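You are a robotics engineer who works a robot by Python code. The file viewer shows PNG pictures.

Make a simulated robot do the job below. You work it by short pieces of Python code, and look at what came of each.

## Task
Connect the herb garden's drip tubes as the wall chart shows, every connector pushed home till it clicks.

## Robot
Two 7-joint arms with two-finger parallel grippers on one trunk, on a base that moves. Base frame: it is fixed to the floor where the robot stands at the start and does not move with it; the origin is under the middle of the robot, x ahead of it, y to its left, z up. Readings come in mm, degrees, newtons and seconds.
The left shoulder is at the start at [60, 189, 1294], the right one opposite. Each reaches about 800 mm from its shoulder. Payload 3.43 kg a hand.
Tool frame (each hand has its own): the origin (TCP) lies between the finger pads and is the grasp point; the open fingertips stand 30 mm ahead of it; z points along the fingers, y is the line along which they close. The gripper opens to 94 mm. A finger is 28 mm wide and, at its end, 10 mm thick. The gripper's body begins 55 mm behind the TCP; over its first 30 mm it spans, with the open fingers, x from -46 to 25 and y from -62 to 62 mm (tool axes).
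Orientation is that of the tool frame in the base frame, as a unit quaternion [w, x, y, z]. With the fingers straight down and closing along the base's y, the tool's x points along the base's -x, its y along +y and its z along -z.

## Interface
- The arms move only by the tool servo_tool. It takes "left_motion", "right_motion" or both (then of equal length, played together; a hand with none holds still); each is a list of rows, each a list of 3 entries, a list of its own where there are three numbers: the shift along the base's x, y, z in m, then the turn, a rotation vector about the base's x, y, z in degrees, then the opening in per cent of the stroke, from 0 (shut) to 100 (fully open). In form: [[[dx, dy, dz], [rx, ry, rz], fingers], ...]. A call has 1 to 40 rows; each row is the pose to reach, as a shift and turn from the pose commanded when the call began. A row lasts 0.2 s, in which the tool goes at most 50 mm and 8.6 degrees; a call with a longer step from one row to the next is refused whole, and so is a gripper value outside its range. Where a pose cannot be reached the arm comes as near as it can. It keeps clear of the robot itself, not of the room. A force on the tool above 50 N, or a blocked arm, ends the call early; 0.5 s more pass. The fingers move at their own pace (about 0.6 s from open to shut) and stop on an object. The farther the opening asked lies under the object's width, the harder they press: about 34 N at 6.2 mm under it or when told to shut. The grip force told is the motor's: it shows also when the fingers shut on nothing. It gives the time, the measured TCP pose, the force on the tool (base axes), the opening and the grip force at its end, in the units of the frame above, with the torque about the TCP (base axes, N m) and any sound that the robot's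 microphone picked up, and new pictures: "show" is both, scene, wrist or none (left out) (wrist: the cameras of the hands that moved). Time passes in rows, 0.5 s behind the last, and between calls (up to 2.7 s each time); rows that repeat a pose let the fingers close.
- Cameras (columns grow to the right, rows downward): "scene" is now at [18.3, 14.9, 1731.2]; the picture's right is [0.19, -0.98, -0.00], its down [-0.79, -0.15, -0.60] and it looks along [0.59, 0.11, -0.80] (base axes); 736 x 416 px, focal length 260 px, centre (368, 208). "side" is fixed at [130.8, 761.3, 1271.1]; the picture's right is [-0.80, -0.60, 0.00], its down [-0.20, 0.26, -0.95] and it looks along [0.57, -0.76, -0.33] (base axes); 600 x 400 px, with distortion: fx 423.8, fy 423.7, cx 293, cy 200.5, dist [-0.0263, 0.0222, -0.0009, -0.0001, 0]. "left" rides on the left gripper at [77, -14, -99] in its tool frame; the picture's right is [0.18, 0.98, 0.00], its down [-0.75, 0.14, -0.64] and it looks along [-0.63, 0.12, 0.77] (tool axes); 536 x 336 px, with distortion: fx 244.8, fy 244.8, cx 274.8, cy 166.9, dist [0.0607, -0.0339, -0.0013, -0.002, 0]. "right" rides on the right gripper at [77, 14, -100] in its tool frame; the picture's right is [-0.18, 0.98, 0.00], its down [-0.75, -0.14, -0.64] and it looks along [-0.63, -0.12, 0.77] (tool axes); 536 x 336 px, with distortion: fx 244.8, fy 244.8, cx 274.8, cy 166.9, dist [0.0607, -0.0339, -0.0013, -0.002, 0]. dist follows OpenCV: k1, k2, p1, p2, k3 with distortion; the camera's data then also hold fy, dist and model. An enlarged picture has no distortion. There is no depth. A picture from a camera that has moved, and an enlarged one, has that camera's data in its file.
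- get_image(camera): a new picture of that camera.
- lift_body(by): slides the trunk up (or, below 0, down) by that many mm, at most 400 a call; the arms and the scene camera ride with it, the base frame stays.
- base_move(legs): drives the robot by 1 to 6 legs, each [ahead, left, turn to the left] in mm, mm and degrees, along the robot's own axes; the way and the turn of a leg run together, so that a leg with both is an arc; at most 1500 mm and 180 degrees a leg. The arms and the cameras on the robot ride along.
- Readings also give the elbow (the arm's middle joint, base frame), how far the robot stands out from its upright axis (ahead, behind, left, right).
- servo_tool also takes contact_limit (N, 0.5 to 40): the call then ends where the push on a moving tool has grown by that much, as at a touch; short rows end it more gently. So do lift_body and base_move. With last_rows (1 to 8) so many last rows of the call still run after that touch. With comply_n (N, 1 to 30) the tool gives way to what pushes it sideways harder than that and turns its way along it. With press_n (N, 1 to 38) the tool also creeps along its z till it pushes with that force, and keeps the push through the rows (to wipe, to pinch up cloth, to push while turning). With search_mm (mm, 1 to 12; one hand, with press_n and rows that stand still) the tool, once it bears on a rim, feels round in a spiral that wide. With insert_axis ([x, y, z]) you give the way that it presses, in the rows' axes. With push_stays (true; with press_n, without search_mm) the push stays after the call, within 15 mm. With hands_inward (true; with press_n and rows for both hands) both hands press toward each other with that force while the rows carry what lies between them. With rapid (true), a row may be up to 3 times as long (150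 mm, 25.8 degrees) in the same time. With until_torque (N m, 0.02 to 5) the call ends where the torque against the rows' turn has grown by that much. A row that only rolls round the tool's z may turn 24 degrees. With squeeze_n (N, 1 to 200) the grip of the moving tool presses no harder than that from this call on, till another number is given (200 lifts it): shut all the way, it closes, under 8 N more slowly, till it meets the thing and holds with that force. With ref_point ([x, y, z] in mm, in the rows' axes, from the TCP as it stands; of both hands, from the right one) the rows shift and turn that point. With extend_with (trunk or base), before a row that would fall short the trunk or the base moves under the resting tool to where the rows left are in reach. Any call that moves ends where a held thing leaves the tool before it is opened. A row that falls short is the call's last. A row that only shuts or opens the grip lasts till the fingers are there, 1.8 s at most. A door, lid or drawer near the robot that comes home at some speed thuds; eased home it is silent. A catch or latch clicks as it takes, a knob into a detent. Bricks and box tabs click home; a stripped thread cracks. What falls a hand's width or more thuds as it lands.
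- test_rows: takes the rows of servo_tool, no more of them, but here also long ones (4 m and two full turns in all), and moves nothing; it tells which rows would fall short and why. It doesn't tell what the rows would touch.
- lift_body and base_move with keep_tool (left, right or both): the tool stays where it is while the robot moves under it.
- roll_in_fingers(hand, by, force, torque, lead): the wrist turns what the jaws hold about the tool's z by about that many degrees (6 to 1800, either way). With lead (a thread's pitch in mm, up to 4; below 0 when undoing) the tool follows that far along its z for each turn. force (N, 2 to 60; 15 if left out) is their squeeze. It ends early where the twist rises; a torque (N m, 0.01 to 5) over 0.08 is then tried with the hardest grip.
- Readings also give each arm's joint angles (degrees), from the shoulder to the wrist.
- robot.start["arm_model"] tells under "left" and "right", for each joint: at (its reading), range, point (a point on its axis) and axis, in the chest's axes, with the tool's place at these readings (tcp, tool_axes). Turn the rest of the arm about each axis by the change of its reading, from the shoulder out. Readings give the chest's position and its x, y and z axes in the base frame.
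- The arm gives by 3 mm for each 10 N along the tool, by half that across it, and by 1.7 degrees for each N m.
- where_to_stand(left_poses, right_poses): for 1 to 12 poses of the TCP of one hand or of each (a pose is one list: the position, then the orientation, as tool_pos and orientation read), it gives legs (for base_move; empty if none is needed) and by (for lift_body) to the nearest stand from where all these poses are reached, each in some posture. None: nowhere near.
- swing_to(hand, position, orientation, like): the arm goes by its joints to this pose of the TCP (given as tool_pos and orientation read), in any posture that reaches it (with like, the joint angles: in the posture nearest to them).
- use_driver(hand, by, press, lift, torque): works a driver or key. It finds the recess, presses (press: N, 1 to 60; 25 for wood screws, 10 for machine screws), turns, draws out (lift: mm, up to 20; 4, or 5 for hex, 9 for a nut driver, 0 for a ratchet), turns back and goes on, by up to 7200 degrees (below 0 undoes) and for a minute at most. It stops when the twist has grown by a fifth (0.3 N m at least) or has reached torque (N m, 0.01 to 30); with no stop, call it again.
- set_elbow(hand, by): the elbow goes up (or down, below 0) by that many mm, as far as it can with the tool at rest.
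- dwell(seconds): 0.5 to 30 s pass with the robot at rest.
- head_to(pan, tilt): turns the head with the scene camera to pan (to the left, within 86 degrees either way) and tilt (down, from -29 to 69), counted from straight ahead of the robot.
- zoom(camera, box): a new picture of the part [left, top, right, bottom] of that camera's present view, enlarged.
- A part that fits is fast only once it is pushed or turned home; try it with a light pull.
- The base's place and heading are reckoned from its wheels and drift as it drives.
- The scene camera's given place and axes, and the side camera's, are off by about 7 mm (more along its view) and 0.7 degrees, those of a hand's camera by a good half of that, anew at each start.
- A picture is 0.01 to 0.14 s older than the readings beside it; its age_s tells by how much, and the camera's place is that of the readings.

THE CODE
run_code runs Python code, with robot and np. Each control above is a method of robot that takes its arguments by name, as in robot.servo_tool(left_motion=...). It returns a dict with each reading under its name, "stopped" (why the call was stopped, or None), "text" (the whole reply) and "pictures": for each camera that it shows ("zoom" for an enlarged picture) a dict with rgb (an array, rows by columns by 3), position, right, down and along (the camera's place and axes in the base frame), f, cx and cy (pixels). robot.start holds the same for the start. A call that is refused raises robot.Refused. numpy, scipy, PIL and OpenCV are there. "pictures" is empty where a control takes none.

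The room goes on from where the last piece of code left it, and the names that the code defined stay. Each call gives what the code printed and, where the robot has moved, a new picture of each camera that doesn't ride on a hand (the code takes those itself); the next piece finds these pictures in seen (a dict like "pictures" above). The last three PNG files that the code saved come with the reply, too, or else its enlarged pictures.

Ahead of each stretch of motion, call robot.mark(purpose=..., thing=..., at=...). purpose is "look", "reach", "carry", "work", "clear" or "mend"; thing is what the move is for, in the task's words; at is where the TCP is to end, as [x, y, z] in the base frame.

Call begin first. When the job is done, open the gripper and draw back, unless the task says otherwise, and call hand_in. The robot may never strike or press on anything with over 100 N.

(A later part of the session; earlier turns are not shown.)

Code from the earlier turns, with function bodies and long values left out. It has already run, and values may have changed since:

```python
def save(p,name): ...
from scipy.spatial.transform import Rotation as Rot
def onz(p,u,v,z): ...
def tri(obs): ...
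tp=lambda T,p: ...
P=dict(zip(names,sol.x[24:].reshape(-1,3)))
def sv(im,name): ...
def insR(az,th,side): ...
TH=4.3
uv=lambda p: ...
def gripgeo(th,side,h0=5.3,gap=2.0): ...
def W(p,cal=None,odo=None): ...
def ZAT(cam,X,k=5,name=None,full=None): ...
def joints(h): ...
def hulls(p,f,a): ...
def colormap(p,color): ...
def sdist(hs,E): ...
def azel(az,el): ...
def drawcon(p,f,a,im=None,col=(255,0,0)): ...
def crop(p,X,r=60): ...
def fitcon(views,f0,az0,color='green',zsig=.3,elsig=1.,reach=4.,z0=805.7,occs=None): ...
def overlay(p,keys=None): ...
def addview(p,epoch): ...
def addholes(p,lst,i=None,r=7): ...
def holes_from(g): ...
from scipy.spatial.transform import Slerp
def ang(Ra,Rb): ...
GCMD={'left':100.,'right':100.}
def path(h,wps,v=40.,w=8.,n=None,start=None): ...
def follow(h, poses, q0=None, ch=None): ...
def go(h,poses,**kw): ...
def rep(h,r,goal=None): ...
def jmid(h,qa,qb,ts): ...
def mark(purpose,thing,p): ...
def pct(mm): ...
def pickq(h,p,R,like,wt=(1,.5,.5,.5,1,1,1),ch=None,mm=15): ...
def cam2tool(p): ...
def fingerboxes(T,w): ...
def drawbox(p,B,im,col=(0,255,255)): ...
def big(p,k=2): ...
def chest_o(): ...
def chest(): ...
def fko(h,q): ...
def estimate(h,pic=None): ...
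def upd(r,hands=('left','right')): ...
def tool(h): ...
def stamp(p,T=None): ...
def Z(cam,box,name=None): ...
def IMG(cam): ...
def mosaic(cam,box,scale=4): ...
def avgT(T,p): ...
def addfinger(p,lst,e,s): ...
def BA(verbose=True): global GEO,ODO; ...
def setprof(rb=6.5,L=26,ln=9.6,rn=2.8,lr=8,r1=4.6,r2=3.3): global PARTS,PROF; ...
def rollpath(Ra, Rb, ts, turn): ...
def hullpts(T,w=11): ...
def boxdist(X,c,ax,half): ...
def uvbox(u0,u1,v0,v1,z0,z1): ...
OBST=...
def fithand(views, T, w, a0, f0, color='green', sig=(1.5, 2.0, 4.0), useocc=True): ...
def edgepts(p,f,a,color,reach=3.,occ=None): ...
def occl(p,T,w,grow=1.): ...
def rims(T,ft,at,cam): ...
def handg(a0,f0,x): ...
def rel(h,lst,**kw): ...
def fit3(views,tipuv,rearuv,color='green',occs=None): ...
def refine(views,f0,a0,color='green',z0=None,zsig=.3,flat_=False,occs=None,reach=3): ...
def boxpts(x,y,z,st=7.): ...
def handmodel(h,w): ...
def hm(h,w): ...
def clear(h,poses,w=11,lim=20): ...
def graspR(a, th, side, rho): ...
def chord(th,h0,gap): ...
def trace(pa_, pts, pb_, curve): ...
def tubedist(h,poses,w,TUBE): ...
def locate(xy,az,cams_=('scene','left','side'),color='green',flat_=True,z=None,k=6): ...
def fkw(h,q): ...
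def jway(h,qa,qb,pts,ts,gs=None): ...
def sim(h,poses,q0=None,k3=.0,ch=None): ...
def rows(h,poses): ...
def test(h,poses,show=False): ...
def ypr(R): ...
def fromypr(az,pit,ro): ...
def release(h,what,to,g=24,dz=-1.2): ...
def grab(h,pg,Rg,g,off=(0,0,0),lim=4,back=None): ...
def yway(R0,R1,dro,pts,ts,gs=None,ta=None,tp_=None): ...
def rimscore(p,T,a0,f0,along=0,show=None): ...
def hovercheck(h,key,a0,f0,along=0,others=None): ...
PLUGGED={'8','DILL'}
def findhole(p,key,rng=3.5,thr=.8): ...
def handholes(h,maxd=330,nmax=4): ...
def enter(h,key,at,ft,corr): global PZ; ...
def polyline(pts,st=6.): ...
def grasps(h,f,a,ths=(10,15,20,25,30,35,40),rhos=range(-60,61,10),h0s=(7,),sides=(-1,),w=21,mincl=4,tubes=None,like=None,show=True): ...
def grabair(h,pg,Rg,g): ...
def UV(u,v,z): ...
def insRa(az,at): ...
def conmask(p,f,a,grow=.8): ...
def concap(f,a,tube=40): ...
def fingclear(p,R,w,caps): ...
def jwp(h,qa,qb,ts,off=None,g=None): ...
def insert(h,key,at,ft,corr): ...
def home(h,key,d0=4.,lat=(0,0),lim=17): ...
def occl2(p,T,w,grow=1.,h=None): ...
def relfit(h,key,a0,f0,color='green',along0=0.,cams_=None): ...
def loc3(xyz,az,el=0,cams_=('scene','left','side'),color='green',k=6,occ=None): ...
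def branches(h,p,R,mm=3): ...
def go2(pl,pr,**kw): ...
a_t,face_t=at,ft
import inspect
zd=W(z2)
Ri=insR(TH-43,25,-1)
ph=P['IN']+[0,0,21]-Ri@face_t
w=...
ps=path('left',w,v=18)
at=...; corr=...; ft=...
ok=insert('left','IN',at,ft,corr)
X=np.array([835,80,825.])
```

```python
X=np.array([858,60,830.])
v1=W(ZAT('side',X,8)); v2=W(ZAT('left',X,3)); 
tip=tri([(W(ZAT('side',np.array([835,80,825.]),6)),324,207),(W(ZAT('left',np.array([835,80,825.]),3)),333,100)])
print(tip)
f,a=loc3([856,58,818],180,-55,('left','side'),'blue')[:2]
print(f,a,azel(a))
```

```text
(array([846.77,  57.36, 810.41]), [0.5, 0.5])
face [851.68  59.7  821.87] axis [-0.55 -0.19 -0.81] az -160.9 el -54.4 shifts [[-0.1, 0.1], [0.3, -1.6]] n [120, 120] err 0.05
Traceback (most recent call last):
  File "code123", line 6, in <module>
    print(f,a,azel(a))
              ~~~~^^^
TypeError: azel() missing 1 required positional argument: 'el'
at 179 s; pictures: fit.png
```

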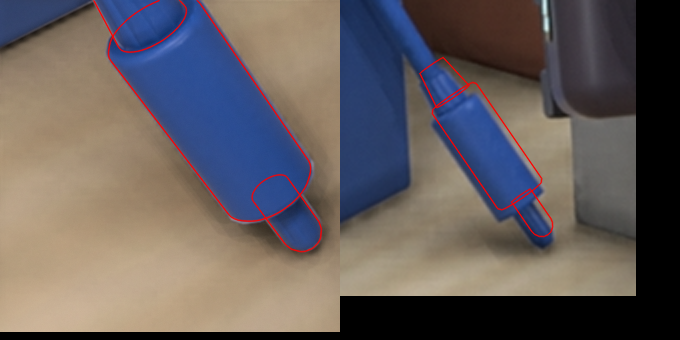

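```python
a=np.array([-0.55,-0.19,-0.81]); a/=np.linalg.norm(a)
vv=[W(ZAT('left',np.array([858,60,830.]),3)),W(ZAT('side',np.array([858,60,830.]),8)),W(ZAT('right',np.array([858,60,840.]),8))]
out=refine(vv[:2],np.array([852.3,59.3,818.5]),a,'blue',z0=818.3,zsig=0.5)
f,a=out[:2]; print(f,a)
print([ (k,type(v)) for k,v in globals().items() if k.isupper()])
res_=grasps('left',f,a,ths=(20,25,30,35),rhos=range(-70,71,10),h0s=(7,),w=19,mincl=2,like=joints('left'))
```

```text
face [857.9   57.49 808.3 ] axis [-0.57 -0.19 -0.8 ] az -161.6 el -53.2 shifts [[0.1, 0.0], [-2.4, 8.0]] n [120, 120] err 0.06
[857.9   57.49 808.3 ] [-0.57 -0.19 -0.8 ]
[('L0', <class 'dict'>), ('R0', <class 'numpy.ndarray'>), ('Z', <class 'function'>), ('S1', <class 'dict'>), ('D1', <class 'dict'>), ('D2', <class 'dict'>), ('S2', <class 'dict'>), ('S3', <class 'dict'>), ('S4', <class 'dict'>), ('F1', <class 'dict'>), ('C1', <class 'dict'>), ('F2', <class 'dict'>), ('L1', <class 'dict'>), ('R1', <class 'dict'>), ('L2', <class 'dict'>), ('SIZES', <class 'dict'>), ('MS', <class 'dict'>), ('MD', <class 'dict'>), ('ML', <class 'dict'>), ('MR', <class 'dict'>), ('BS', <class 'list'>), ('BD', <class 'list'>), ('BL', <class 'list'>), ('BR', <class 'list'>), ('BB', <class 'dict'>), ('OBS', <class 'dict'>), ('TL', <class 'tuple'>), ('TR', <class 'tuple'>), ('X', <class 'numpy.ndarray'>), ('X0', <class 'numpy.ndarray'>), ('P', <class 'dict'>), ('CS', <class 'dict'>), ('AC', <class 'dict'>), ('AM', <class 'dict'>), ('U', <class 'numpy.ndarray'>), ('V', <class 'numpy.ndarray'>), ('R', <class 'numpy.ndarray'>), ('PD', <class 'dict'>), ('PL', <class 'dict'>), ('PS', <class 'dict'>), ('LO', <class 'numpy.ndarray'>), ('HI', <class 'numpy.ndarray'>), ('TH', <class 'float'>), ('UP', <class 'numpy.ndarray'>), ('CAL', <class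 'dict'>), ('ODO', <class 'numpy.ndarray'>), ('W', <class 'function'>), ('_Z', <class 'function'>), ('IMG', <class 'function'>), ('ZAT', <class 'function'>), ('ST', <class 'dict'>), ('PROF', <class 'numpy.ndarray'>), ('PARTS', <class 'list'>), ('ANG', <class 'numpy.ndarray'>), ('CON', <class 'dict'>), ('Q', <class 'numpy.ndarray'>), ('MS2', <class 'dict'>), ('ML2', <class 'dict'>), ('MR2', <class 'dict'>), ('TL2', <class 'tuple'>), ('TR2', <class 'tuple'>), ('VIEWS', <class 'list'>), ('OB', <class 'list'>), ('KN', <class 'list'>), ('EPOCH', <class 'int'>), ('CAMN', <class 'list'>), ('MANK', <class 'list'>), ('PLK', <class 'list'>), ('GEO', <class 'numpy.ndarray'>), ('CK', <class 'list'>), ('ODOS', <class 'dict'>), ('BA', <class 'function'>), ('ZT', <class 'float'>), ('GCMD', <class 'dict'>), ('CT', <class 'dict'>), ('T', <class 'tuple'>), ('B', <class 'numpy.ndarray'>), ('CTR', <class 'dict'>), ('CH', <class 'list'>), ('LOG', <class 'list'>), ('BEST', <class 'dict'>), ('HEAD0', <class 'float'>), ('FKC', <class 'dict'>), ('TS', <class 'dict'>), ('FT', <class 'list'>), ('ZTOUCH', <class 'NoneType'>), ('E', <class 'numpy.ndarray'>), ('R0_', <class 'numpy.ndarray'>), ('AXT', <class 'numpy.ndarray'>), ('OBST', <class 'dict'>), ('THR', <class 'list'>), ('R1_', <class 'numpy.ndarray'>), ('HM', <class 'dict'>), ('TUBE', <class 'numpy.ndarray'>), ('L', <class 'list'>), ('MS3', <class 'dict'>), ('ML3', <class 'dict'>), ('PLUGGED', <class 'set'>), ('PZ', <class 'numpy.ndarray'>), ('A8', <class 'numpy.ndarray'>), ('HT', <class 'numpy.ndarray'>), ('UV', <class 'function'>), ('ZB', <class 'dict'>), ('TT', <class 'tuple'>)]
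at 179 s; pictures: fit.png
```

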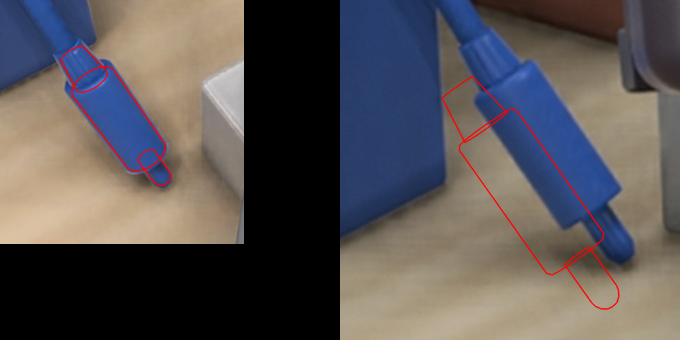

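```python
out=refine(vv[:2],np.array([852.3,59.3,818.5]),np.array([-0.55,-0.19,-0.81]),'blue',z0=829.3,zsig=0.5)
f,a=out[:2]
for k,v in OBST.items(): print(k,v)
res_=grasps('left',f,a,ths=(20,25,30,35),rhos=range(-70,71,10),h0s=(7,),w=19,mincl=1,like=joints('left'))
print(len(res_) if res_ is not None else None)
```

```text
face [853.23  59.15 818.87] axis [-0.55 -0.19 -0.81] az -161.0 el -54.3 shifts [[0.0, 0.1], [-0.7, -0.0]] n [120, 120] err 0.04
printer (array([ 742., -451.,  835.]), array([[ 0.91,  0.42,  0.  ],
       [ 0.42, -0.91,  0.  ],
       [ 0.  ,  0.  ,  1.  ]]), array([55., 59., 36.]))
label (array([ 655., -490.,  875.]), array([[ 0.91,  0.42,  0.  ],
       [ 0.42, -0.91,  0.  ],
       [ 0.  ,  0.  ,  1.  ]]), array([32., 36.,  3.]))
manifold (array([ 853. , -234.7,  818.5]), array([[ 1.  ,  0.07,  0.  ],
       [-0.07,  1.  ,  0.  ],
       [ 0.  ,  0.  ,  1.  ]]), array([ 18. , 286. ,  28.5]))
planter (array([ 983.87, -288.04,  846.5 ]), array([[ 1.  ,  0.07,  0.  ],
       [-0.07,  1.  ,  0.  ],
       [ 0.  ,  0.  ,  1.  ]]), array([ 70.5, 289. ,  56.5]))
blocks (array([ 946.93, -290.32,  858.5 ]), array([[ 1.  ,  0.07,  0.  ],
       [-0.07,  1.  ,  0.  ],
       [ 0.  ,  0.  ,  1.  ]]), array([ 27.5, 265.5,  68.5]))
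tank (array([981.85,  78.84, 937.5 ]), array([[ 1.  ,  0.07,  0.  ],
       [-0.07,  1.  ,  0.  ],
       [ 0.  ,  0.  ,  1.  ]]), array([ 55. ,  55. , 147.5]))
tankblock (array([909.67,  71.91, 827.5 ]), array([[ 1.  ,  0.07,  0.  ],
       [-0.07,  1.  ,  0.  ],
       [ 0.  ,  0.  ,  1.  ]]), array([17.5, 16.5, 37.5]))
board (array([ 956.86, -228.9 ,  800.5 ]), array([[ 1.  ,  0.07,  0.  ],
       [-0.07,  1.  ,  0.  ],
       [ 0.  ,  0.  ,  1.  ]]), array([133. , 370. ,  10.5]))
table (array([767.  , 175.5 , 749.85]), array([[ 1.  ,  0.07,  0.  ],
       [-0.07,  1.  ,  0.  ],
       [ 0.  ,  0.  ,  1.  ]]), array([302.  , 782.5 ,  49.85]))
rwall (array([ 651.85, -667.  , 1000.  ]), array([[ 1.  ,  0.07,  0.  ],
       [-0.07,  1.  ,  0.  ],
       [ 0.  ,  0.  ,  1.  ]]), array([ 600.,   46., 1000.]))
bwall (array([1126.56,  154.9 , 1000.  ]), array([[ 1.  ,  0.07,  0.  ],
       [-0.07,  1.  ,  0.  ],
       [ 0.  ,  0.  ,  1.  ]]), array([  65.,  830., 1000.]))
0
at 179 s; pictures: fit.png
```

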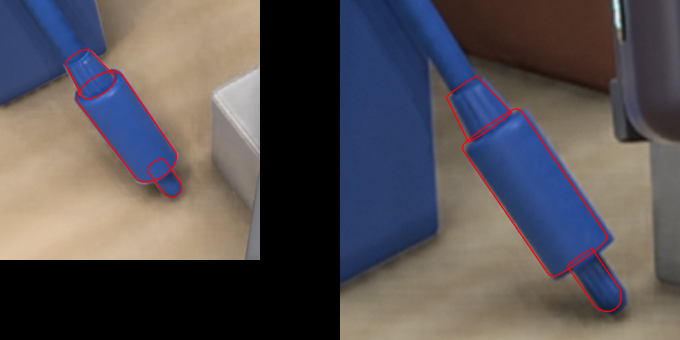

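```python
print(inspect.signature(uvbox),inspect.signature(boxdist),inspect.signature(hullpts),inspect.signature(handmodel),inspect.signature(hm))
pr=W(ZAT('right',np.array([840,40,847.]),6))
print('manifold corners',uv(np.array([847.5,45.9,846])), uv(onz(zd,364,324,847)), uv(f))
q=joints('left')
for th_ in (15,25,35):
  for rho in range(-80,81,20):
    a_,f_=gripgeo(th_,-1,7,2); Rg=graspR(a,th_,-1,rho); pg=f-Rg@f_
    c=clear('left',[(pg,Rg,None)],w=18,lim=10)
    qq=branches('left',pg,Rg)
    print(th_,rho,ypr(Rg).round(0),c,qq)
```

```text
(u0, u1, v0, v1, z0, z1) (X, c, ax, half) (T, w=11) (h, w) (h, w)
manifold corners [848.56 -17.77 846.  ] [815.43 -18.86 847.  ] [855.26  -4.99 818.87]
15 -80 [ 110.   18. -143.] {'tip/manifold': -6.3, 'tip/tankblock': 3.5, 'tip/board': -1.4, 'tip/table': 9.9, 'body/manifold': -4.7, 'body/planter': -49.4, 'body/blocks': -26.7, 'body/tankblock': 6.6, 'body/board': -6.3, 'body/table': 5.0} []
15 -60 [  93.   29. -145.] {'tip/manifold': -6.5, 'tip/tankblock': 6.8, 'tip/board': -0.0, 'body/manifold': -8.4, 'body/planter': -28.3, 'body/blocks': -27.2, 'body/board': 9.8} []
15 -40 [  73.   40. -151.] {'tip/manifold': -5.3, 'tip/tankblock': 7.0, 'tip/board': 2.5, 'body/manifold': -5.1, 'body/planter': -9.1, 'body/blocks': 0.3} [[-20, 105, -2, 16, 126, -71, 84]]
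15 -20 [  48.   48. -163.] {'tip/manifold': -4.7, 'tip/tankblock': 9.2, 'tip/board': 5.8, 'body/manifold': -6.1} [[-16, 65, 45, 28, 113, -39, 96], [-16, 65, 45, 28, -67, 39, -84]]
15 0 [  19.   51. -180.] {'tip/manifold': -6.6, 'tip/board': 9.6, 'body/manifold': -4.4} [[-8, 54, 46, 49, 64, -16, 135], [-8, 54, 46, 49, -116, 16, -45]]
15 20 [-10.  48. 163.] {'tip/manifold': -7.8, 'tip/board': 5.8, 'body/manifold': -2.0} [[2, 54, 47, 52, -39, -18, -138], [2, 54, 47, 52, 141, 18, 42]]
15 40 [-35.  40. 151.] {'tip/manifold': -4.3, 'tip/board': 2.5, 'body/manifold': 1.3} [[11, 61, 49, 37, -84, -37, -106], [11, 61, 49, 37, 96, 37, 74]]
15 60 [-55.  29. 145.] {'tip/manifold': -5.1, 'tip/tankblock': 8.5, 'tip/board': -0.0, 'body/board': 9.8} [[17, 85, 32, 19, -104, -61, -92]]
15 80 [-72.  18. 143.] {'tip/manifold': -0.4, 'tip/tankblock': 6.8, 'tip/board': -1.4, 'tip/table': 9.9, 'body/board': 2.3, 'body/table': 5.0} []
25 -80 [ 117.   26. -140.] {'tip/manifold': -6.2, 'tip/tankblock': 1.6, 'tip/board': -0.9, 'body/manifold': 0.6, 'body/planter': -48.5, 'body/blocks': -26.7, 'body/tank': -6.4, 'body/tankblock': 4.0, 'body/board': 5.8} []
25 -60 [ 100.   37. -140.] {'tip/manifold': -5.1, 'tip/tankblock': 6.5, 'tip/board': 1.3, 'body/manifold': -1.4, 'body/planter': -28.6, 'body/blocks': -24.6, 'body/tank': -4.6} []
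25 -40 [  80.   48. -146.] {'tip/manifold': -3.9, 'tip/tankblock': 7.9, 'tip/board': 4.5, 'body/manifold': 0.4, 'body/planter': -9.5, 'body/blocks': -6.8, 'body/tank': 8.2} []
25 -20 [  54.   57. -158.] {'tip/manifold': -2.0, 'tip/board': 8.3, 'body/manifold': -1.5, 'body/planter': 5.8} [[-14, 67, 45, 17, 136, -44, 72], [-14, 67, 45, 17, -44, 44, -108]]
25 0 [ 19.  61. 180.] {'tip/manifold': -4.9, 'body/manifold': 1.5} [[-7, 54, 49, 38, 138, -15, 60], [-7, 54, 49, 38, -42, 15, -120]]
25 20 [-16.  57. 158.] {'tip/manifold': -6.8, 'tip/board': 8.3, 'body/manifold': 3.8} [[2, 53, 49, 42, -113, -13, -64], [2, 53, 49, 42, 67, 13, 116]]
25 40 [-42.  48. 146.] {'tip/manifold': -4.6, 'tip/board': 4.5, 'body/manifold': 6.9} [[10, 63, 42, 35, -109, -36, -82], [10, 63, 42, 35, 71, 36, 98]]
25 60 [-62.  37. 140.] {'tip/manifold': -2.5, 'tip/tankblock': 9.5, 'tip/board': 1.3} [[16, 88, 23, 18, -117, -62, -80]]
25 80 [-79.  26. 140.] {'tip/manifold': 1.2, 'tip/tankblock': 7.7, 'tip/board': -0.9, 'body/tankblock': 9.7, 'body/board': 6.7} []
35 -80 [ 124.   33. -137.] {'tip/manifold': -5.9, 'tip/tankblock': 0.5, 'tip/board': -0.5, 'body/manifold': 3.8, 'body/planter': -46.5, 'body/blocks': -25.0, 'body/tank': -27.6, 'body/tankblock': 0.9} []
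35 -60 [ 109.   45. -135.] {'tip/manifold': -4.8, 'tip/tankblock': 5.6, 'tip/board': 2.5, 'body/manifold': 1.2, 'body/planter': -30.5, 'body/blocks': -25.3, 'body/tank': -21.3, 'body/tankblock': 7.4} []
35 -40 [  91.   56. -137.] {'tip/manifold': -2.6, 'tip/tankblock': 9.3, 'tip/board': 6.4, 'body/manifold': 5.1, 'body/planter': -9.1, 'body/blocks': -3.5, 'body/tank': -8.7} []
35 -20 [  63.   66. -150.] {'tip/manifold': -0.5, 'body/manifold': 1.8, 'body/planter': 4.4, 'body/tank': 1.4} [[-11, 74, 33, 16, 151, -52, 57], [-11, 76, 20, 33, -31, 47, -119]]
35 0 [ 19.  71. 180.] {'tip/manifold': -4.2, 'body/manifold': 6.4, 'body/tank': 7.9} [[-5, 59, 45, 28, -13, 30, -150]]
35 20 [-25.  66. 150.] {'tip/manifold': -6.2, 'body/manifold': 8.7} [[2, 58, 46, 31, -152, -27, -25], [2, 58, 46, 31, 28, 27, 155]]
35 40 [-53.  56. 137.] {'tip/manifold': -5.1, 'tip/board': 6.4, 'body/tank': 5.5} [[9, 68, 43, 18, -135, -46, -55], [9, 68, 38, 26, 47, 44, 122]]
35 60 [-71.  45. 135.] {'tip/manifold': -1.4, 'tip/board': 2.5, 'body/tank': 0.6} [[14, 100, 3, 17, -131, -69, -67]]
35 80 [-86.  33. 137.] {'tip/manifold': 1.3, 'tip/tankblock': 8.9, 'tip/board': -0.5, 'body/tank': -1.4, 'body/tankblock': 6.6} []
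at 179 s; pictures: 800_zoom.png
```

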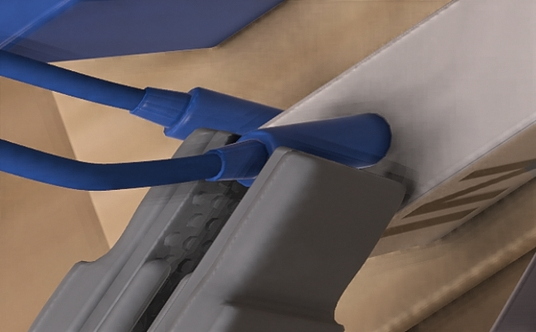

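```python
z2=Z('side',[190,160,270,255]); z1=Z('scene',[340,150,390,212]); z3=IMG('right'); save(z3,'r.png') if False else None
zs=W(z1); zd=W(z2)
```

```text
at 179 s; pictures: 801_zoom.png, 802_zoom.png
```

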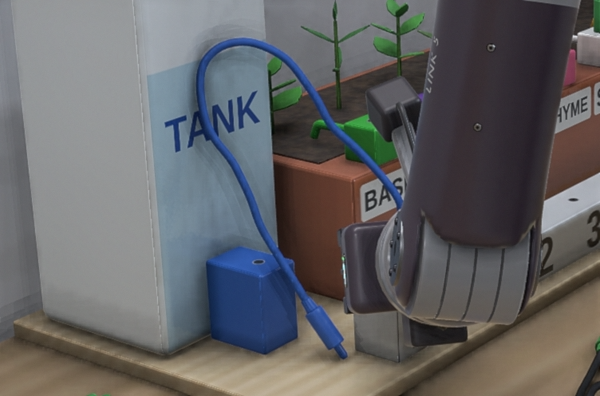

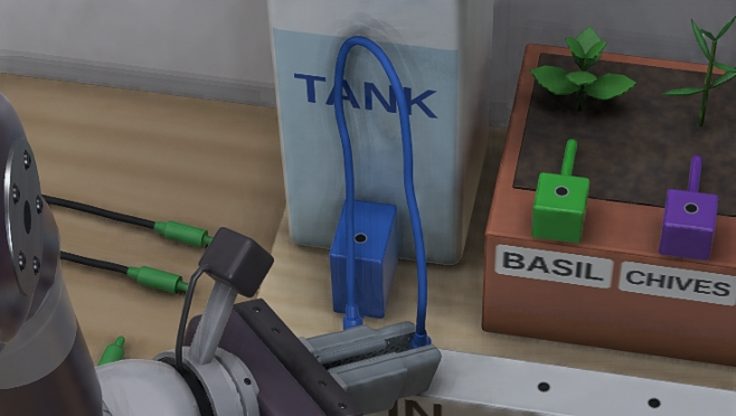

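```python
prs=[((422,270),(372,168)),((413,215),(335,122)),((409,150),(310,85)),((398,90),(280,52)),((356,40),(222,43)),((339,100),(201,95)),((348,170),(228,155)),((349,235),(262,235)),((350,290),(290,278))]
tb=[P['IN']+[0,0,34]]
for u1,u2 in prs:
    X,e=tri([(zs,*u1),(zd,*u2)]); tb.append(X); print(uv(X).round(0),e)
BLUE=polyline(tb[:7])
OBST['manifold']=uvbox(817,849,-582,-18,790,847); OBST['board']=uvbox(802,1070,-668,66,790,808.5); OBST['tank']=uvbox(942,1040,-50,54,790,1085)
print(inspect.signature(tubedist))
```

```text
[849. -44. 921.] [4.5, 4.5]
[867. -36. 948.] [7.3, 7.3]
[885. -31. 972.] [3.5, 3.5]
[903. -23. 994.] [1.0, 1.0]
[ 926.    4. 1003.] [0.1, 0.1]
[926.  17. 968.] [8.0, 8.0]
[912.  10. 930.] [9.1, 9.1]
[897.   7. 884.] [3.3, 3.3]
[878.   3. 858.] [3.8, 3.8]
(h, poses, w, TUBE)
at 179 s; pictures: none, as the robot has not moved
```

```python
for th_ in (15,20,25,30,35):
  for rho in range(-20,61,10):
    a_,f_=gripgeo(th_,-1,8,2); Rg=graspR(a,th_,-1,rho); pg=f-Rg@f_
    way=[(pg-Rg[:,2]*d,Rg,None) for d in (0,10,20,30)]
    c=clear('left',way,w=17,lim=8)
    qq=branches('left',pg,Rg)
    print(th_,rho,ypr(Rg).round(0),c,tubedist('left',way,17,BLUE[3:]),qq)
```

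```text
15 -20 [  48.   48. -163.] {'tip/manifold': -2.7, 'tip/board': 7.9, 'body/manifold': -3.7} 2.2914164457420454 [[-16, 65, 45, 28, 113, -39, 96], [-16, 65, 45, 28, -67, 39, -84]]
15 -10 [  34.   50. -171.] {'tip/manifold': -3.8, 'body/manifold': -4.3} 1.9990569038944304 [[-12, 57, 49, 38, 98, -26, 106], [-12, 57, 49, 38, -82, 26, -74]]
15 0 [  19.   51. -180.] {'tip/manifold': -3.7, 'body/manifold': -5.0} 6.855383575624166 [[-8, 55, 46, 49, 64, -16, 135], [-8, 55, 46, 49, -116, 16, -45]]
15 10 [  4.  50. 171.] {'tip/manifold': -4.8, 'body/manifold': -3.5} 10.333764250584322 [[-3, 47, 73, 21, 59, -2, 132], [-3, 47, 73, 21, -121, 2, -48]]
15 20 [-10.  48. 163.] {'tip/manifold': -2.3, 'tip/board': 7.9, 'body/manifold': -0.9} 17.33483590711357 [[2, 54, 47, 52, -39, -18, -138], [2, 54, 47, 52, 141, 18, 42]]
15 30 [-23.  44. 156.] {'tip/manifold': -1.0, 'tip/board': 6.2, 'body/manifold': 0.2} 30.02499783408161 [[7, 58, 42, 52, -63, -27, -122], [7, 58, 42, 52, 117, 27, 58]]
15 40 [-35.  40. 151.] {'tip/manifold': -0.8, 'tip/board': 4.7, 'body/manifold': 5.3} 43.784573046628786 [[11, 62, 48, 37, -84, -36, -106], [11, 62, 48, 37, 96, 36, 74]]
15 50 [-46.  35. 147.] {'tip/manifold': -0.2, 'tip/board': 3.4} 51.374647551593036 [[15, 70, 45, 25, -97, -48, -97], [15, 70, 45, 25, 83, 48, 83]]
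15 60 [-55.  29. 145.] {'tip/manifold': 0.5, 'tip/board': 2.4} 55.65278185901324 [[17, 85, 31, 19, -103, -60, -92]]
20 -20 [  51.   52. -161.] {'tip/manifold': -1.9, 'body/manifold': -3.4} 2.097713588002101 [[-15, 66, 42, 27, 124, -40, 85], [-15, 66, 42, 27, -56, 40, -95]]
20 -10 [  35.   55. -170.] {'tip/manifold': -2.5, 'body/manifold': -3.5} 2.3441854293687103 [[-11, 58, 47, 36, 115, -25, 89], [-11, 58, 47, 36, -65, 25, -91]]
20 0 [  19.   56. -180.] {'tip/manifold': -3.6, 'body/manifold': -1.9} 6.877367066070129 [[-7, 55, 43, 48, 93, -12, 105], [-7, 55, 43, 48, -87, 12, -75]]
20 10 [  2.  55. 170.] {'tip/manifold': -3.3, 'body/manifold': -0.5} 7.7078852293678715 [[-3, 50, 58, 36, 151, -1, 40], [-3, 50, 58, 36, -29, 1, -140]]
20 20 [-13.  52. 161.] {'tip/manifold': -1.9, 'body/manifold': 2.1} 13.277786630309368 [[2, 55, 44, 51, -63, -13, -114], [2, 55, 44, 51, 117, 13, 66]]
20 30 [-27.  49. 154.] {'tip/manifold': -0.2, 'tip/board': 7.4, 'body/manifold': 3.1} 26.46352419187686 [[7, 56, 48, 43, -86, -24, -98], [7, 56, 48, 43, 94, 24, 82]]
20 40 [-39.  44. 148.] {'tip/manifold': 0.3, 'tip/board': 5.8, 'body/manifold': 7.3} 40.4929611950449 [[11, 62, 46, 36, -97, -35, -94], [11, 62, 46, 36, 83, 35, 86]]
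20 50 [-49.  39. 145.] {'tip/manifold': -0.1, 'tip/board': 4.3} 50.865406570815956 [[14, 71, 43, 24, -106, -48, -89], [14, 71, 43, 24, 74, 48, 91]]
20 60 [-58.  34. 143.] {'tip/manifold': 1.7, 'tip/board': 3.1} 54.95405284806615 [[17, 86, 28, 18, -111, -61, -86]]
25 -20 [  54.   57. -158.] {'tip/manifold': -0.9, 'body/manifold': -1.9, 'body/planter': 5.2} 2.0163979638074587 [[-14, 67, 44, 18, 136, -44, 72], [-14, 67, 44, 18, -44, 44, -108]]
25 -10 [  37.   60. -168.] {'tip/manifold': -2.7, 'body/manifold': -1.1} 2.233424083705658 [[-10, 60, 43, 35, 132, -27, 73], [-10, 60, 43, 35, -48, 27, -107]]
25 0 [ 19.  61. 180.] {'tip/manifold': -2.5, 'body/manifold': 0.9} 6.491145610872988 [[-7, 55, 48, 38, 138, -15, 60], [-7, 55, 48, 38, -42, 15, -120]]
25 10 [  1.  60. 168.] {'tip/manifold': -3.7, 'body/manifold': 2.4} 6.781523546488392 [[-2, 61, 26, 63, -73, -1, -96], [-2, 61, 26, 63, 107, 1, 84]]
25 20 [-16.  57. 158.] {'tip/manifold': -1.5, 'body/manifold': 4.1} 8.809945338775641 [[2, 54, 49, 42, -113, -13, -64], [2, 54, 49, 42, 67, 13, 116]]
25 30 [-30.  53. 151.] {'tip/manifold': -1.2, 'body/manifold': 5.9} 22.73642796089485 [[7, 58, 44, 42, -105, -24, -79], [7, 58, 44, 42, 75, 24, 101]]
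25 40 [-42.  48. 146.] {'tip/manifold': -1.1, 'tip/board': 6.8} 36.77664301197834 [[10, 64, 42, 36, -109, -36, -82], [10, 64, 42, 36, 71, 36, 98]]
25 50 [-53.  43. 142.] {'tip/manifold': 0.7, 'tip/board': 5.2} 45.99738336355908 [[14, 73, 44, 16, -117, -51, -77], [14, 73, 44, 16, 63, 51, 103]]
25 60 [-62.  37. 140.] {'tip/manifold': 3.0, 'tip/board': 3.8} 50.16549009538624 [[16, 88, 22, 19, -117, -62, -80]]
30 -20 [  58.   62. -155.] {'tip/manifold': 0.7, 'body/manifold': 0.7, 'body/planter': 1.7} 1.9093120507820058 [[-13, 70, 39, 17, 144, -48, 64], [-13, 70, 34, 25, -37, 45, -113]]
30 -10 [  40.   65. -166.] {'tip/manifold': -1.3, 'body/manifold': 0.9} 2.705562436187956 [[-9, 61, 46, 25, 147, -34, 56], [-9, 61, 46, 25, -33, 34, -124]]
30 0 [ 19.  66. 180.] {'tip/manifold': -1.9, 'body/manifold': 3.5} 5.927716690947632 [[-6, 60, 35, 46, 152, -18, 45], [-6, 57, 44, 37, -24, 21, -139]]
30 10 [ -2.  65. 166.] {'tip/manifold': -3.1, 'body/manifold': 4.9} 6.749317776410567 []
30 20 [-20.  62. 155.] {'tip/manifold': -2.1, 'body/manifold': 6.6} 4.937639444726538 [[2, 56, 44, 41, -137, -18, -40], [2, 56, 44, 41, 43, 18, 140]]
30 30 [-35.  58. 147.] {'tip/manifold': -0.7} 18.467552244198743 [[6, 59, 47, 32, -127, -29, -57], [6, 59, 47, 32, 53, 29, 123]]
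30 40 [-47.  52. 142.] {'tip/manifold': -0.1, 'tip/board': 7.7} 31.16809534754053 [[10, 65, 44, 26, -124, -40, -67], [10, 65, 44, 26, 56, 40, 113]]
30 50 [-57.  47. 139.] {'tip/manifold': 1.7, 'tip/board': 6.0} 35.10068926665515 [[13, 75, 38, 16, -125, -53, -69], [13, 75, 33, 24, 57, 51, 107]]
30 60 [-66.  41. 138.] {'tip/manifold': 3.4, 'tip/board': 4.4} 39.450640719413904 [[15, 92, 13, 20, -124, -64, -74]]
35 -20 [  63.   66. -150.] {'tip/manifold': 1.2, 'body/manifold': 3.0, 'body/planter': 4.5} 1.8103659265482672 [[-11, 74, 32, 16, 151, -52, 57], [-11, 76, 19, 34, -31, 47, -119]]
35 -10 [  43.   69. -163.] {'tip/manifold': -0.7, 'body/manifold': 3.3} 2.4812115473011014 [[-9, 65, 45, 16, 157, -42, 46], [-9, 65, 45, 16, -23, 42, -134]]
35 0 [ 19.  71. 180.] {'tip/manifold': -1.9, 'body/manifold': 5.9} 5.988223300412996 [[-5, 60, 45, 28, -13, 30, -150]]
35 10 [ -5.  69. 163.] {'tip/manifold': -2.3, 'body/manifold': 7.3} 4.748822424074212 []
35 20 [-25.  66. 150.] {'tip/manifold': -1.7} 3.184754172806109 [[2, 58, 45, 32, -152, -27, -25], [2, 58, 45, 32, 28, 27, 155]]
35 30 [-41.  62. 142.] {'tip/manifold': -1.6} 14.833188942982117 [[6, 61, 47, 23, -141, -36, -43], [6, 61, 47, 23, 39, 36, 137]]
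35 40 [-53.  56. 137.] {'tip/manifold': 0.2} 20.645454849766743 [[9, 68, 43, 18, -135, -46, -55], [9, 69, 37, 26, 47, 44, 122]]
35 50 [-63.  51. 135.] {'tip/manifold': 2.4, 'tip/board': 6.7} 24.91134777285284 [[12, 79, 30, 16, -132, -56, -63], [12, 85, 4, 45, 53, 51, 108]]
35 60 [-71.  45. 135.] {'tip/manifold': 4.2, 'tip/board': 5.0} 29.415082374993027 [[14, 101, 2, 17, -131, -69, -67]]
at 179 s; pictures: none, as the robot has not moved
```

```python
th=20; side=-1; rho=42
a_t,face_t=gripgeo(th,-1,9,2); Rg=graspR(a,th,-1,rho); pg=f-Rg@face_t
pre=pg-Rg[:,2]*28
p0,Rc=tool('left')
print(pg,pre,a_t,face_t,GCMD)
w=[(p0+[0,0,-1.2],Rc,pct(20)),(p0-Rc[:,2]*24,Rc,pct(20)),((p0-Rc[:,2]*24+pre)/2+[-6,4,6],Slerp([0,1],Rot.from_matrix([Rc,Rg]))(0.5).as_matrix(),pct(19)),(pre,Rg,pct(17))]
ps=path('left',w[1:],v=18)
print(len(ps),test('left',ps),clear('left',ps,20),tubedist('left',ps,20,BLUE[3:]))
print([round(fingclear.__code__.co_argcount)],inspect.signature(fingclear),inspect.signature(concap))
```

```text
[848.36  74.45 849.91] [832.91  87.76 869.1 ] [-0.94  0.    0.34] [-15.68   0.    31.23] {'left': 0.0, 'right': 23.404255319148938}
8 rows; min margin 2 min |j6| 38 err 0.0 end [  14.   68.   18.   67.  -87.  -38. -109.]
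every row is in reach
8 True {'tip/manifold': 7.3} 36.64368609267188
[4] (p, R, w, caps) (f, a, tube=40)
at 179 s; pictures: scene, side
```

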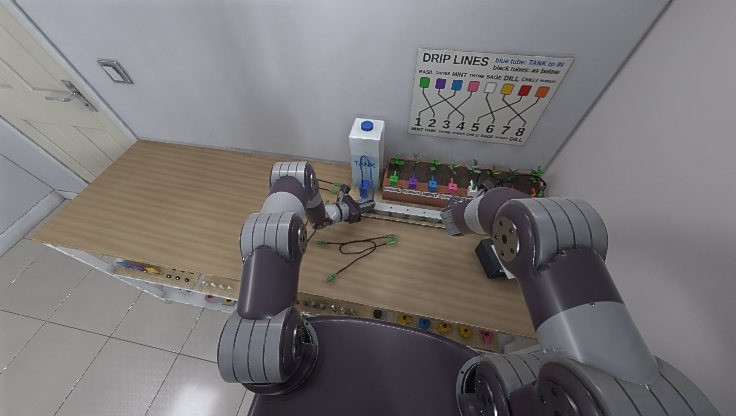

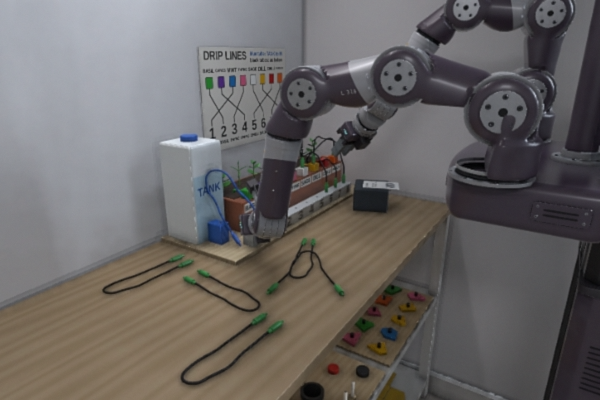

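```python
G=17.5
release('left','blue tube',p0-Rc[:,2]*24,g=pct(G)) if False else None
import dis
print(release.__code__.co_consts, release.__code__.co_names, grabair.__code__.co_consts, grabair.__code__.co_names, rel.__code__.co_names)
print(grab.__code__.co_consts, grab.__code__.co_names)
```

```text
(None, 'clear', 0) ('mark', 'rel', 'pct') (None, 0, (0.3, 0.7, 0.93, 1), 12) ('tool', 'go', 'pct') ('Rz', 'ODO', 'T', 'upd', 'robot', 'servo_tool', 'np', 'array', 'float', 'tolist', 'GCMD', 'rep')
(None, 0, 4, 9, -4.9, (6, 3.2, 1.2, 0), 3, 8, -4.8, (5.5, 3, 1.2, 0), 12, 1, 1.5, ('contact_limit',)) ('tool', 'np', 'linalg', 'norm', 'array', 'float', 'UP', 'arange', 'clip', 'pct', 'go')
at 179 s; pictures: none, as the robot has not moved
```

```python
release('left','blue tube',p0-Rc[:,2]*24,g=G)
p0,Rc=tool('left')
w=[(p0-Rc[:,2]*24,Rc,pct(G)),((p0-Rc[:,2]*24+pre)/2+[-6,4,6],Slerp([0,1],Rot.from_matrix([Rc,Rg]))(0.5).as_matrix(),pct(G)),(pre,Rg,pct(G))]
ps=path('left',w,v=18)
mark('reach','free end of the blue tube',pg)
r=go('left',ps)
f2,a2=loc3(f-13*a,-161,-54,('left','side'),'blue')[:2]
print(f2-f,a2)
```

```text
t 180.2 pos [811.42  34.63 875.3 ]  F [-0.2, 0.6, -0.1] M [-0.02, 0.02, 0.01] w 17.1 grip 0.1 q [  12.   73.   15.   81.  -59.  -61. -170.] chest z 1199.1 stopped None ["left joints allow a turn about the tool's z of: [0.0, -340.0]"]
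t 182.3 pos [833.75  88.14 868.45] err [ 0.84  0.38 -0.64] 0.4deg F [-0.1, 0.0, -0.3] M [-0.04, -0.04, -0.04] w 17.1 grip 0.1 q [  14.   75.    3.   77.  -85.  -39. -112.] chest z 1199.1 stopped None ["left joints allow a turn about the tool's z of: [60.0, -280.0]"]
face [851.81  59.07 819.16] axis [-0.54 -0.2  -0.82] az -159.1 el -54.9 shifts [[-0.1, -0.0], [0.1, -0.2]] n [117, 120] err 0.10
[-1.42 -0.08  0.29] [-0.54 -0.2  -0.82]
at 182 s; pictures: scene, side, fit.png
```

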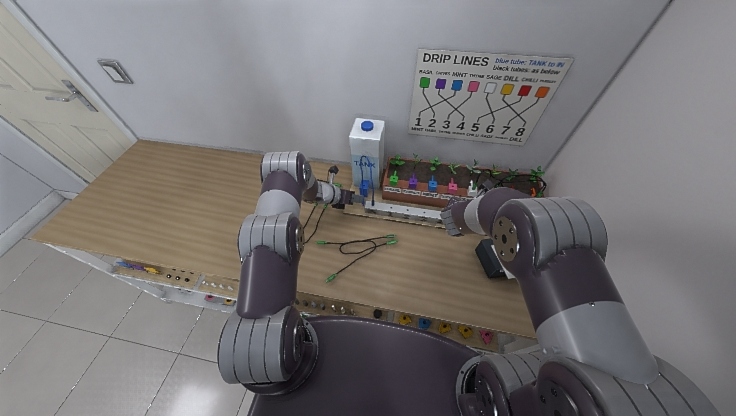

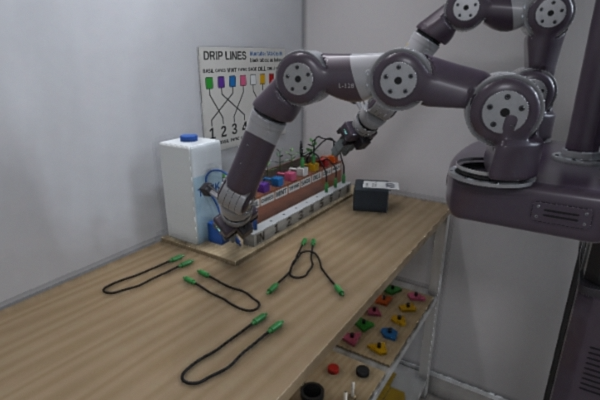

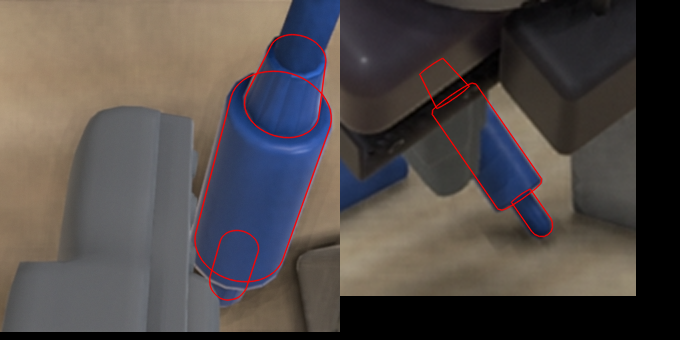

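```python
f,a=f2,a2
Rg=graspR(a,th,-1,rho); pg=f-Rg@face_t
n_=Rg[:,1]*np.sign(Rg[1,1]); pg=pg+1.2*n_
print(clear('left',[(pg,Rg,None)],17.5,8))
grabair('left',pg,Rg,G)
T=tool('left')
at,ft,im=rimscore(W(ZAT('left',tp(T,face_t-12*a_t),6)),T,a_t,face_t,0)
print(at,ft,a_t,face_t); sv(im,'z1.png')
```

```text
{'tip/manifold': -0.1, 'tip/board': 4.8, 'body/manifold': 7.5}
t 184.5 pos [846.44  74.91 851.43] err [ 0.03 -0.23  1.7 ] 0.1deg F [-0.2, 2.2, 0.2] M [0.04, -0.01, -0.03] w 10.5 grip 34.0 q [  11.   78.    3.   74.  -80.  -37. -114.] chest z 1199.1 stopped None ["left joints allow a turn about the tool's z of: [60.0, -280.0]"]
rim fit [[171.6, 2.5, -3.0], [169.8, 2.7, -2.5], [168.4, 2.7, -2.0]]
[-0.96  0.    0.3 ] [-15.09   0.    32.78] [-0.94  0.    0.34] [-15.68   0.    31.23]
at 185 s; pictures: scene, side, z1.png
```

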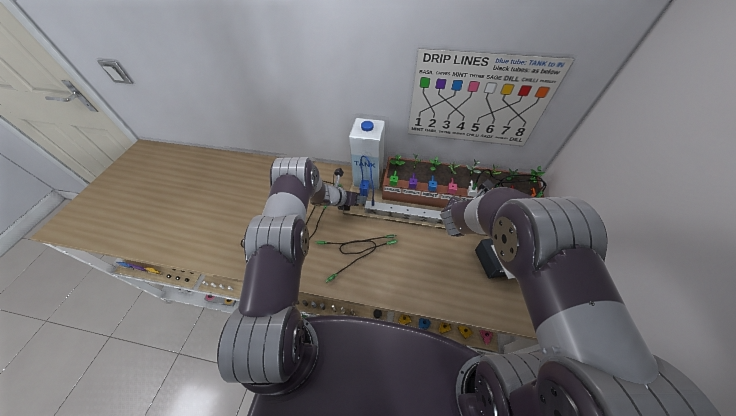

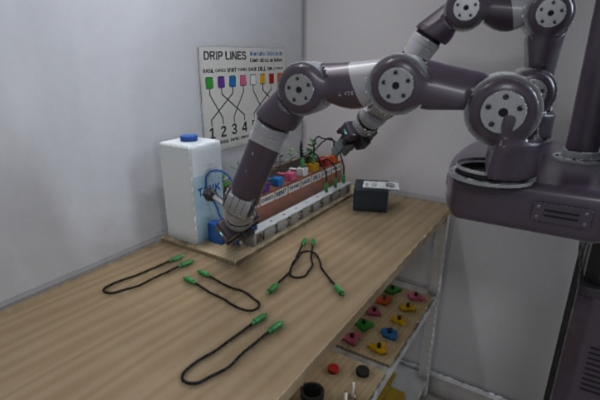

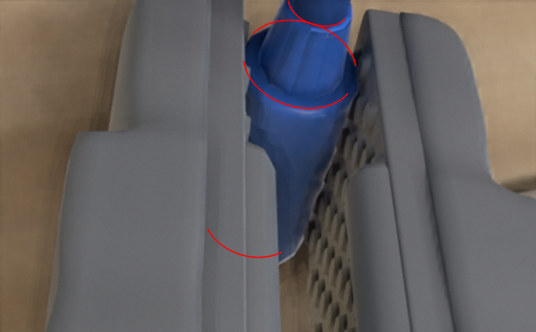

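```python
a_t,face_t=at,ft
p0,Rc=tool('left')
for az in (TH-25,TH-30,TH-35,TH-40):
    Ri=insRa(az,a_t); ph=P['TANK']+[0,0,21]-Ri@face_t
    print(az,ph,branches('left',ph,Ri))
Ri=insRa(TH-36,a_t); ph=P['TANK']+[0,0,21]-Ri@face_t
SL=Slerp([0,1],Rot.from_matrix([Rc,Ri]))
fc=tp((p0,Rc),face_t)
def wf(fpos,t): 
    R=SL(t).as_matrix(); return (np.array(fpos,float)-R@face_t,R,None)
w=[wf(fc+[3,4,22],0.1),wf([866,68,878],0.6),wf(P['TANK']+[-14,0,27],0.95),(ph,Ri,None)]
ps=path('left',w,v=18)
print(len(ps),test('left',ps),clear('left',ps))
print([tp(x[:2],face_t+10*a_t).round(0) for x in ps])
```

```text
-20.7 [880.6   80.15 909.95] [[10, 60, 49, 44, -44, -52, -161], [10, 60, 49, 44, 136, 52, 19]]
-25.7 [881.52  82.3  909.95] [[12, 62, 49, 40, -54, -52, -155], [12, 60, 56, 31, 124, 51, 28]]
-30.7 [882.63  84.36 909.95] [[14, 65, 46, 36, -63, -54, -149], [14, 63, 59, 20, 113, 51, 37]]
-35.7 [883.91  86.32 909.95] [[15, 68, 42, 33, -71, -56, -144]]
8 rows; min margin 16 min |j6| 37 err 0.0 end [  14.   72.   26.   56.  -61.  -57. -155.]
every row is in reach
8 True {'tip/manifold': 3.2, 'tip/tank': 19.6, 'tip/tankblock': 10.7, 'tip/board': 15.8, 'body/manifold': 15.3}
[array([849.,  59., 819.]), array([851.,  62., 834.]), array([856.,  64., 848.]), array([861.,  66., 862.]), array([867.,  68., 872.]), array([883.,  70., 880.]), array([898.,  71., 880.]), array([906.,  71., 876.])]
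at 185 s; pictures: scene, side
```

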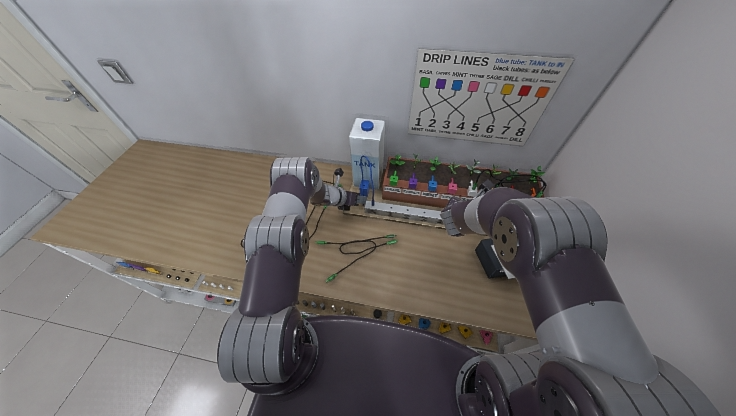

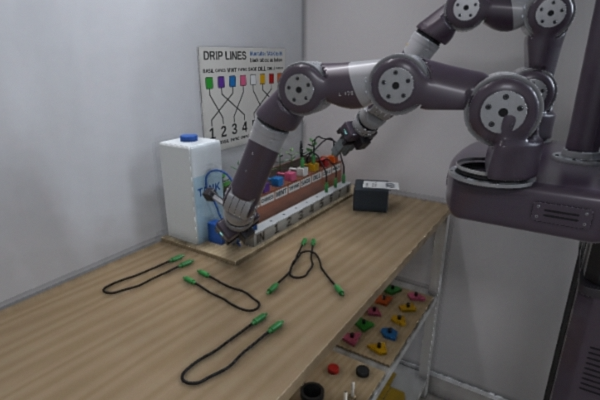

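```python
mark('carry','free end of the blue tube to TANK',ph)
r=go('left',ps)
at,ft,corr=relfit('left','TANK',a_t,face_t,color='blue')
print(at,ft,corr)
```

```text
t 186.6 pos [881.21  84.81 909.93] err [-1.66  0.04 -0.03] 0.2deg F [0.3, -0.3, -0.3] M [0.0, -0.01, 0.0] w 10.5 grip 34.5 q [  14.   77.   11.   68.  -59.  -59. -159.] chest z 1199.1 stopped None ["left joints allow a turn about the tool's z of: [10.0, -330.0]"]
rim fit [[203.4, -0.3, 2.0], [203.1, -0.2, 2.5], [202.6, -0.3, 1.5]]
holes [('BASIL', [0.8, -2.0]), ('CHIVES', [1.1, -2.2]), ('2', [0.3, -1.6])] views [('side', False, 0), ('scene', True, 0), ('right', True, 0)]
tool corr [-0.52  0.06 -1.41] [-0.03  0.06 -0.02] along 0.0 | tip-hole [-1.36 -0.3   9.35] axis [ 0.03 -0.02 -1.  ]
[-0.94  0.    0.33] [-14.91   0.    33.31] [-0.56  0.04 -1.43]
at 187 s; pictures: scene, side, z1.png
```

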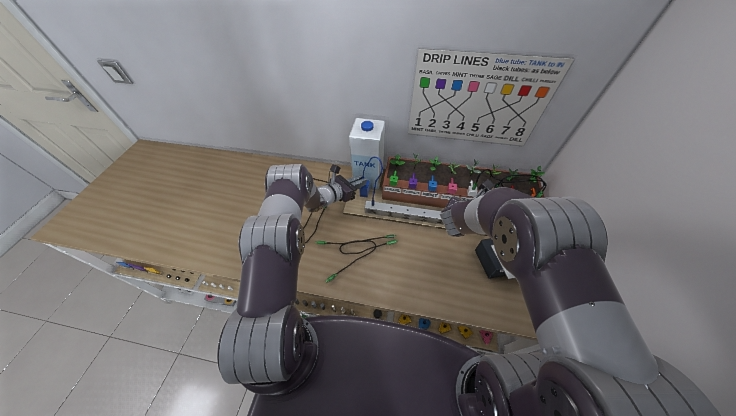

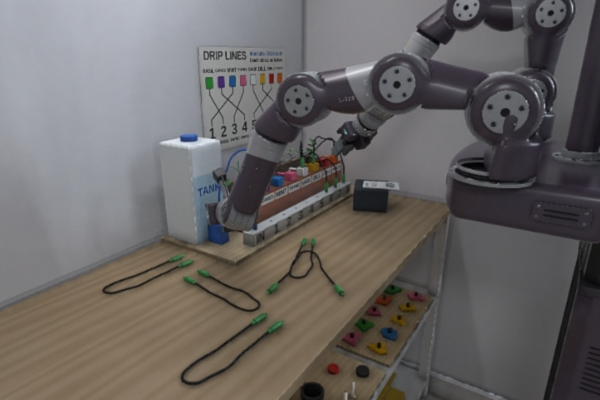

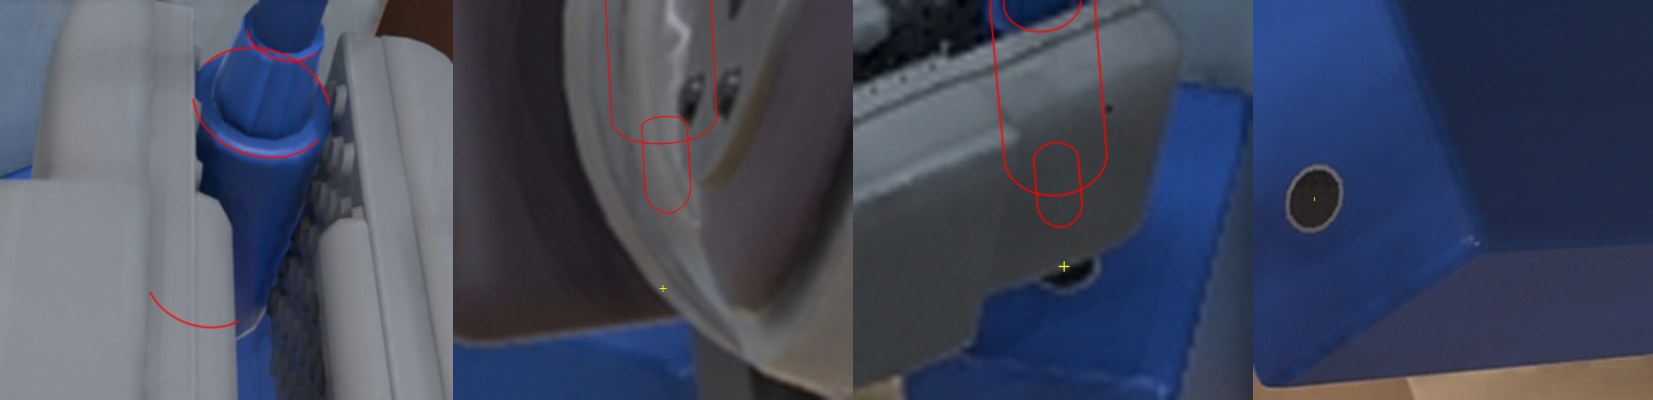

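```python
mark('work','blue tube into TANK',tool('left')[0]-[0,0,21])
ok=insert('left','TANK',at,ft,corr)
print(ok,PLUGGED)
```

```text
t 188.3 pos [885.14  83.51 898.49] err [ 1.34 -0.94  0.88] 0.4deg F [1.5, -2.7, 2.7] M [-0.1, -0.09, -0.04] w 10.5 grip 33.8 q [  14.   79.   10.   66.  -60.  -56. -158.] chest z 1199.1 stopped None ["left joints allow a turn about the tool's z of: [10.0, -330.0]"]
depth 3.1
t 190.2 pos [885.45  83.07 889.85]  F [-2.6, -0.3, 14.3] M [-0.27, -0.23, -0.07] w 10.5 grip 34.0 q [  14.   82.   10.   63.  -60.  -57. -157.] chest z 1198.5 stopped None ["left joints allow a turn about the tool's z of: [20.0, -330.0]", 'heard: snap']
depth 11.8
t 191.1 pos [885.75  83.59 891.1 ]  F [-0.5, -1.4, -2.3] M [0.01, 0.02, -0.03] w 10.5 grip 34.1 q [  14.   80.   10.   64.  -60.  -56. -157.] chest z 1199.0 stopped None ["left joints allow a turn about the tool's z of: [10.0, -330.0]"]
pull: moved 1.2 mean F [0.2, -0.52, -2.05]
True {'PARSLEY', 'DILL', 'SAGE', '6', '7', 'TANK', '8', 'IN'}
at 191 s; pictures: scene, side, z1.png
```

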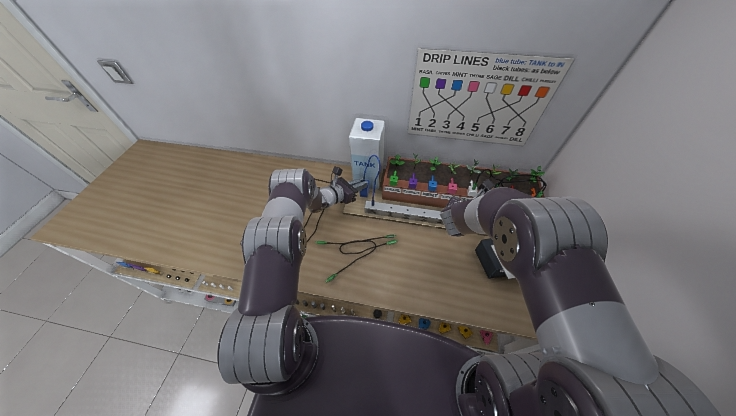

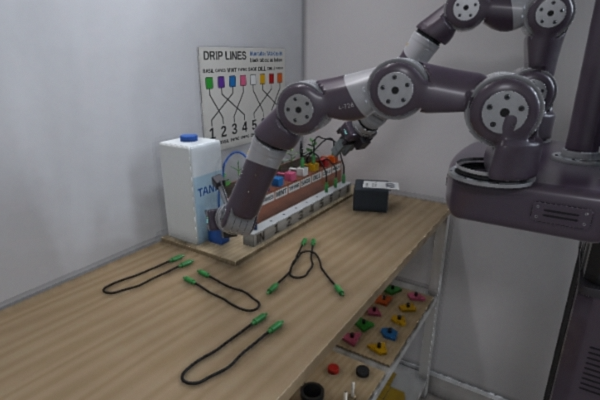

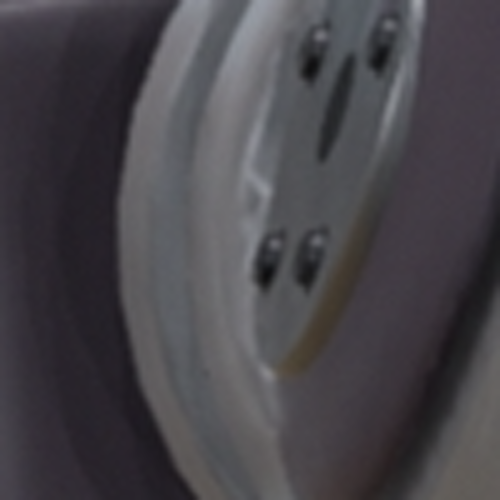

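```python
v=ZAT('right',P['TANK']+[0,0,5],6)
z1=Z('scene',[310,225,405,285]); z2=Z('side',[255,230,355,305])
```

```text
at 191 s; pictures: 854_zoom.png, 855_zoom.png, 856_zoom.png
```

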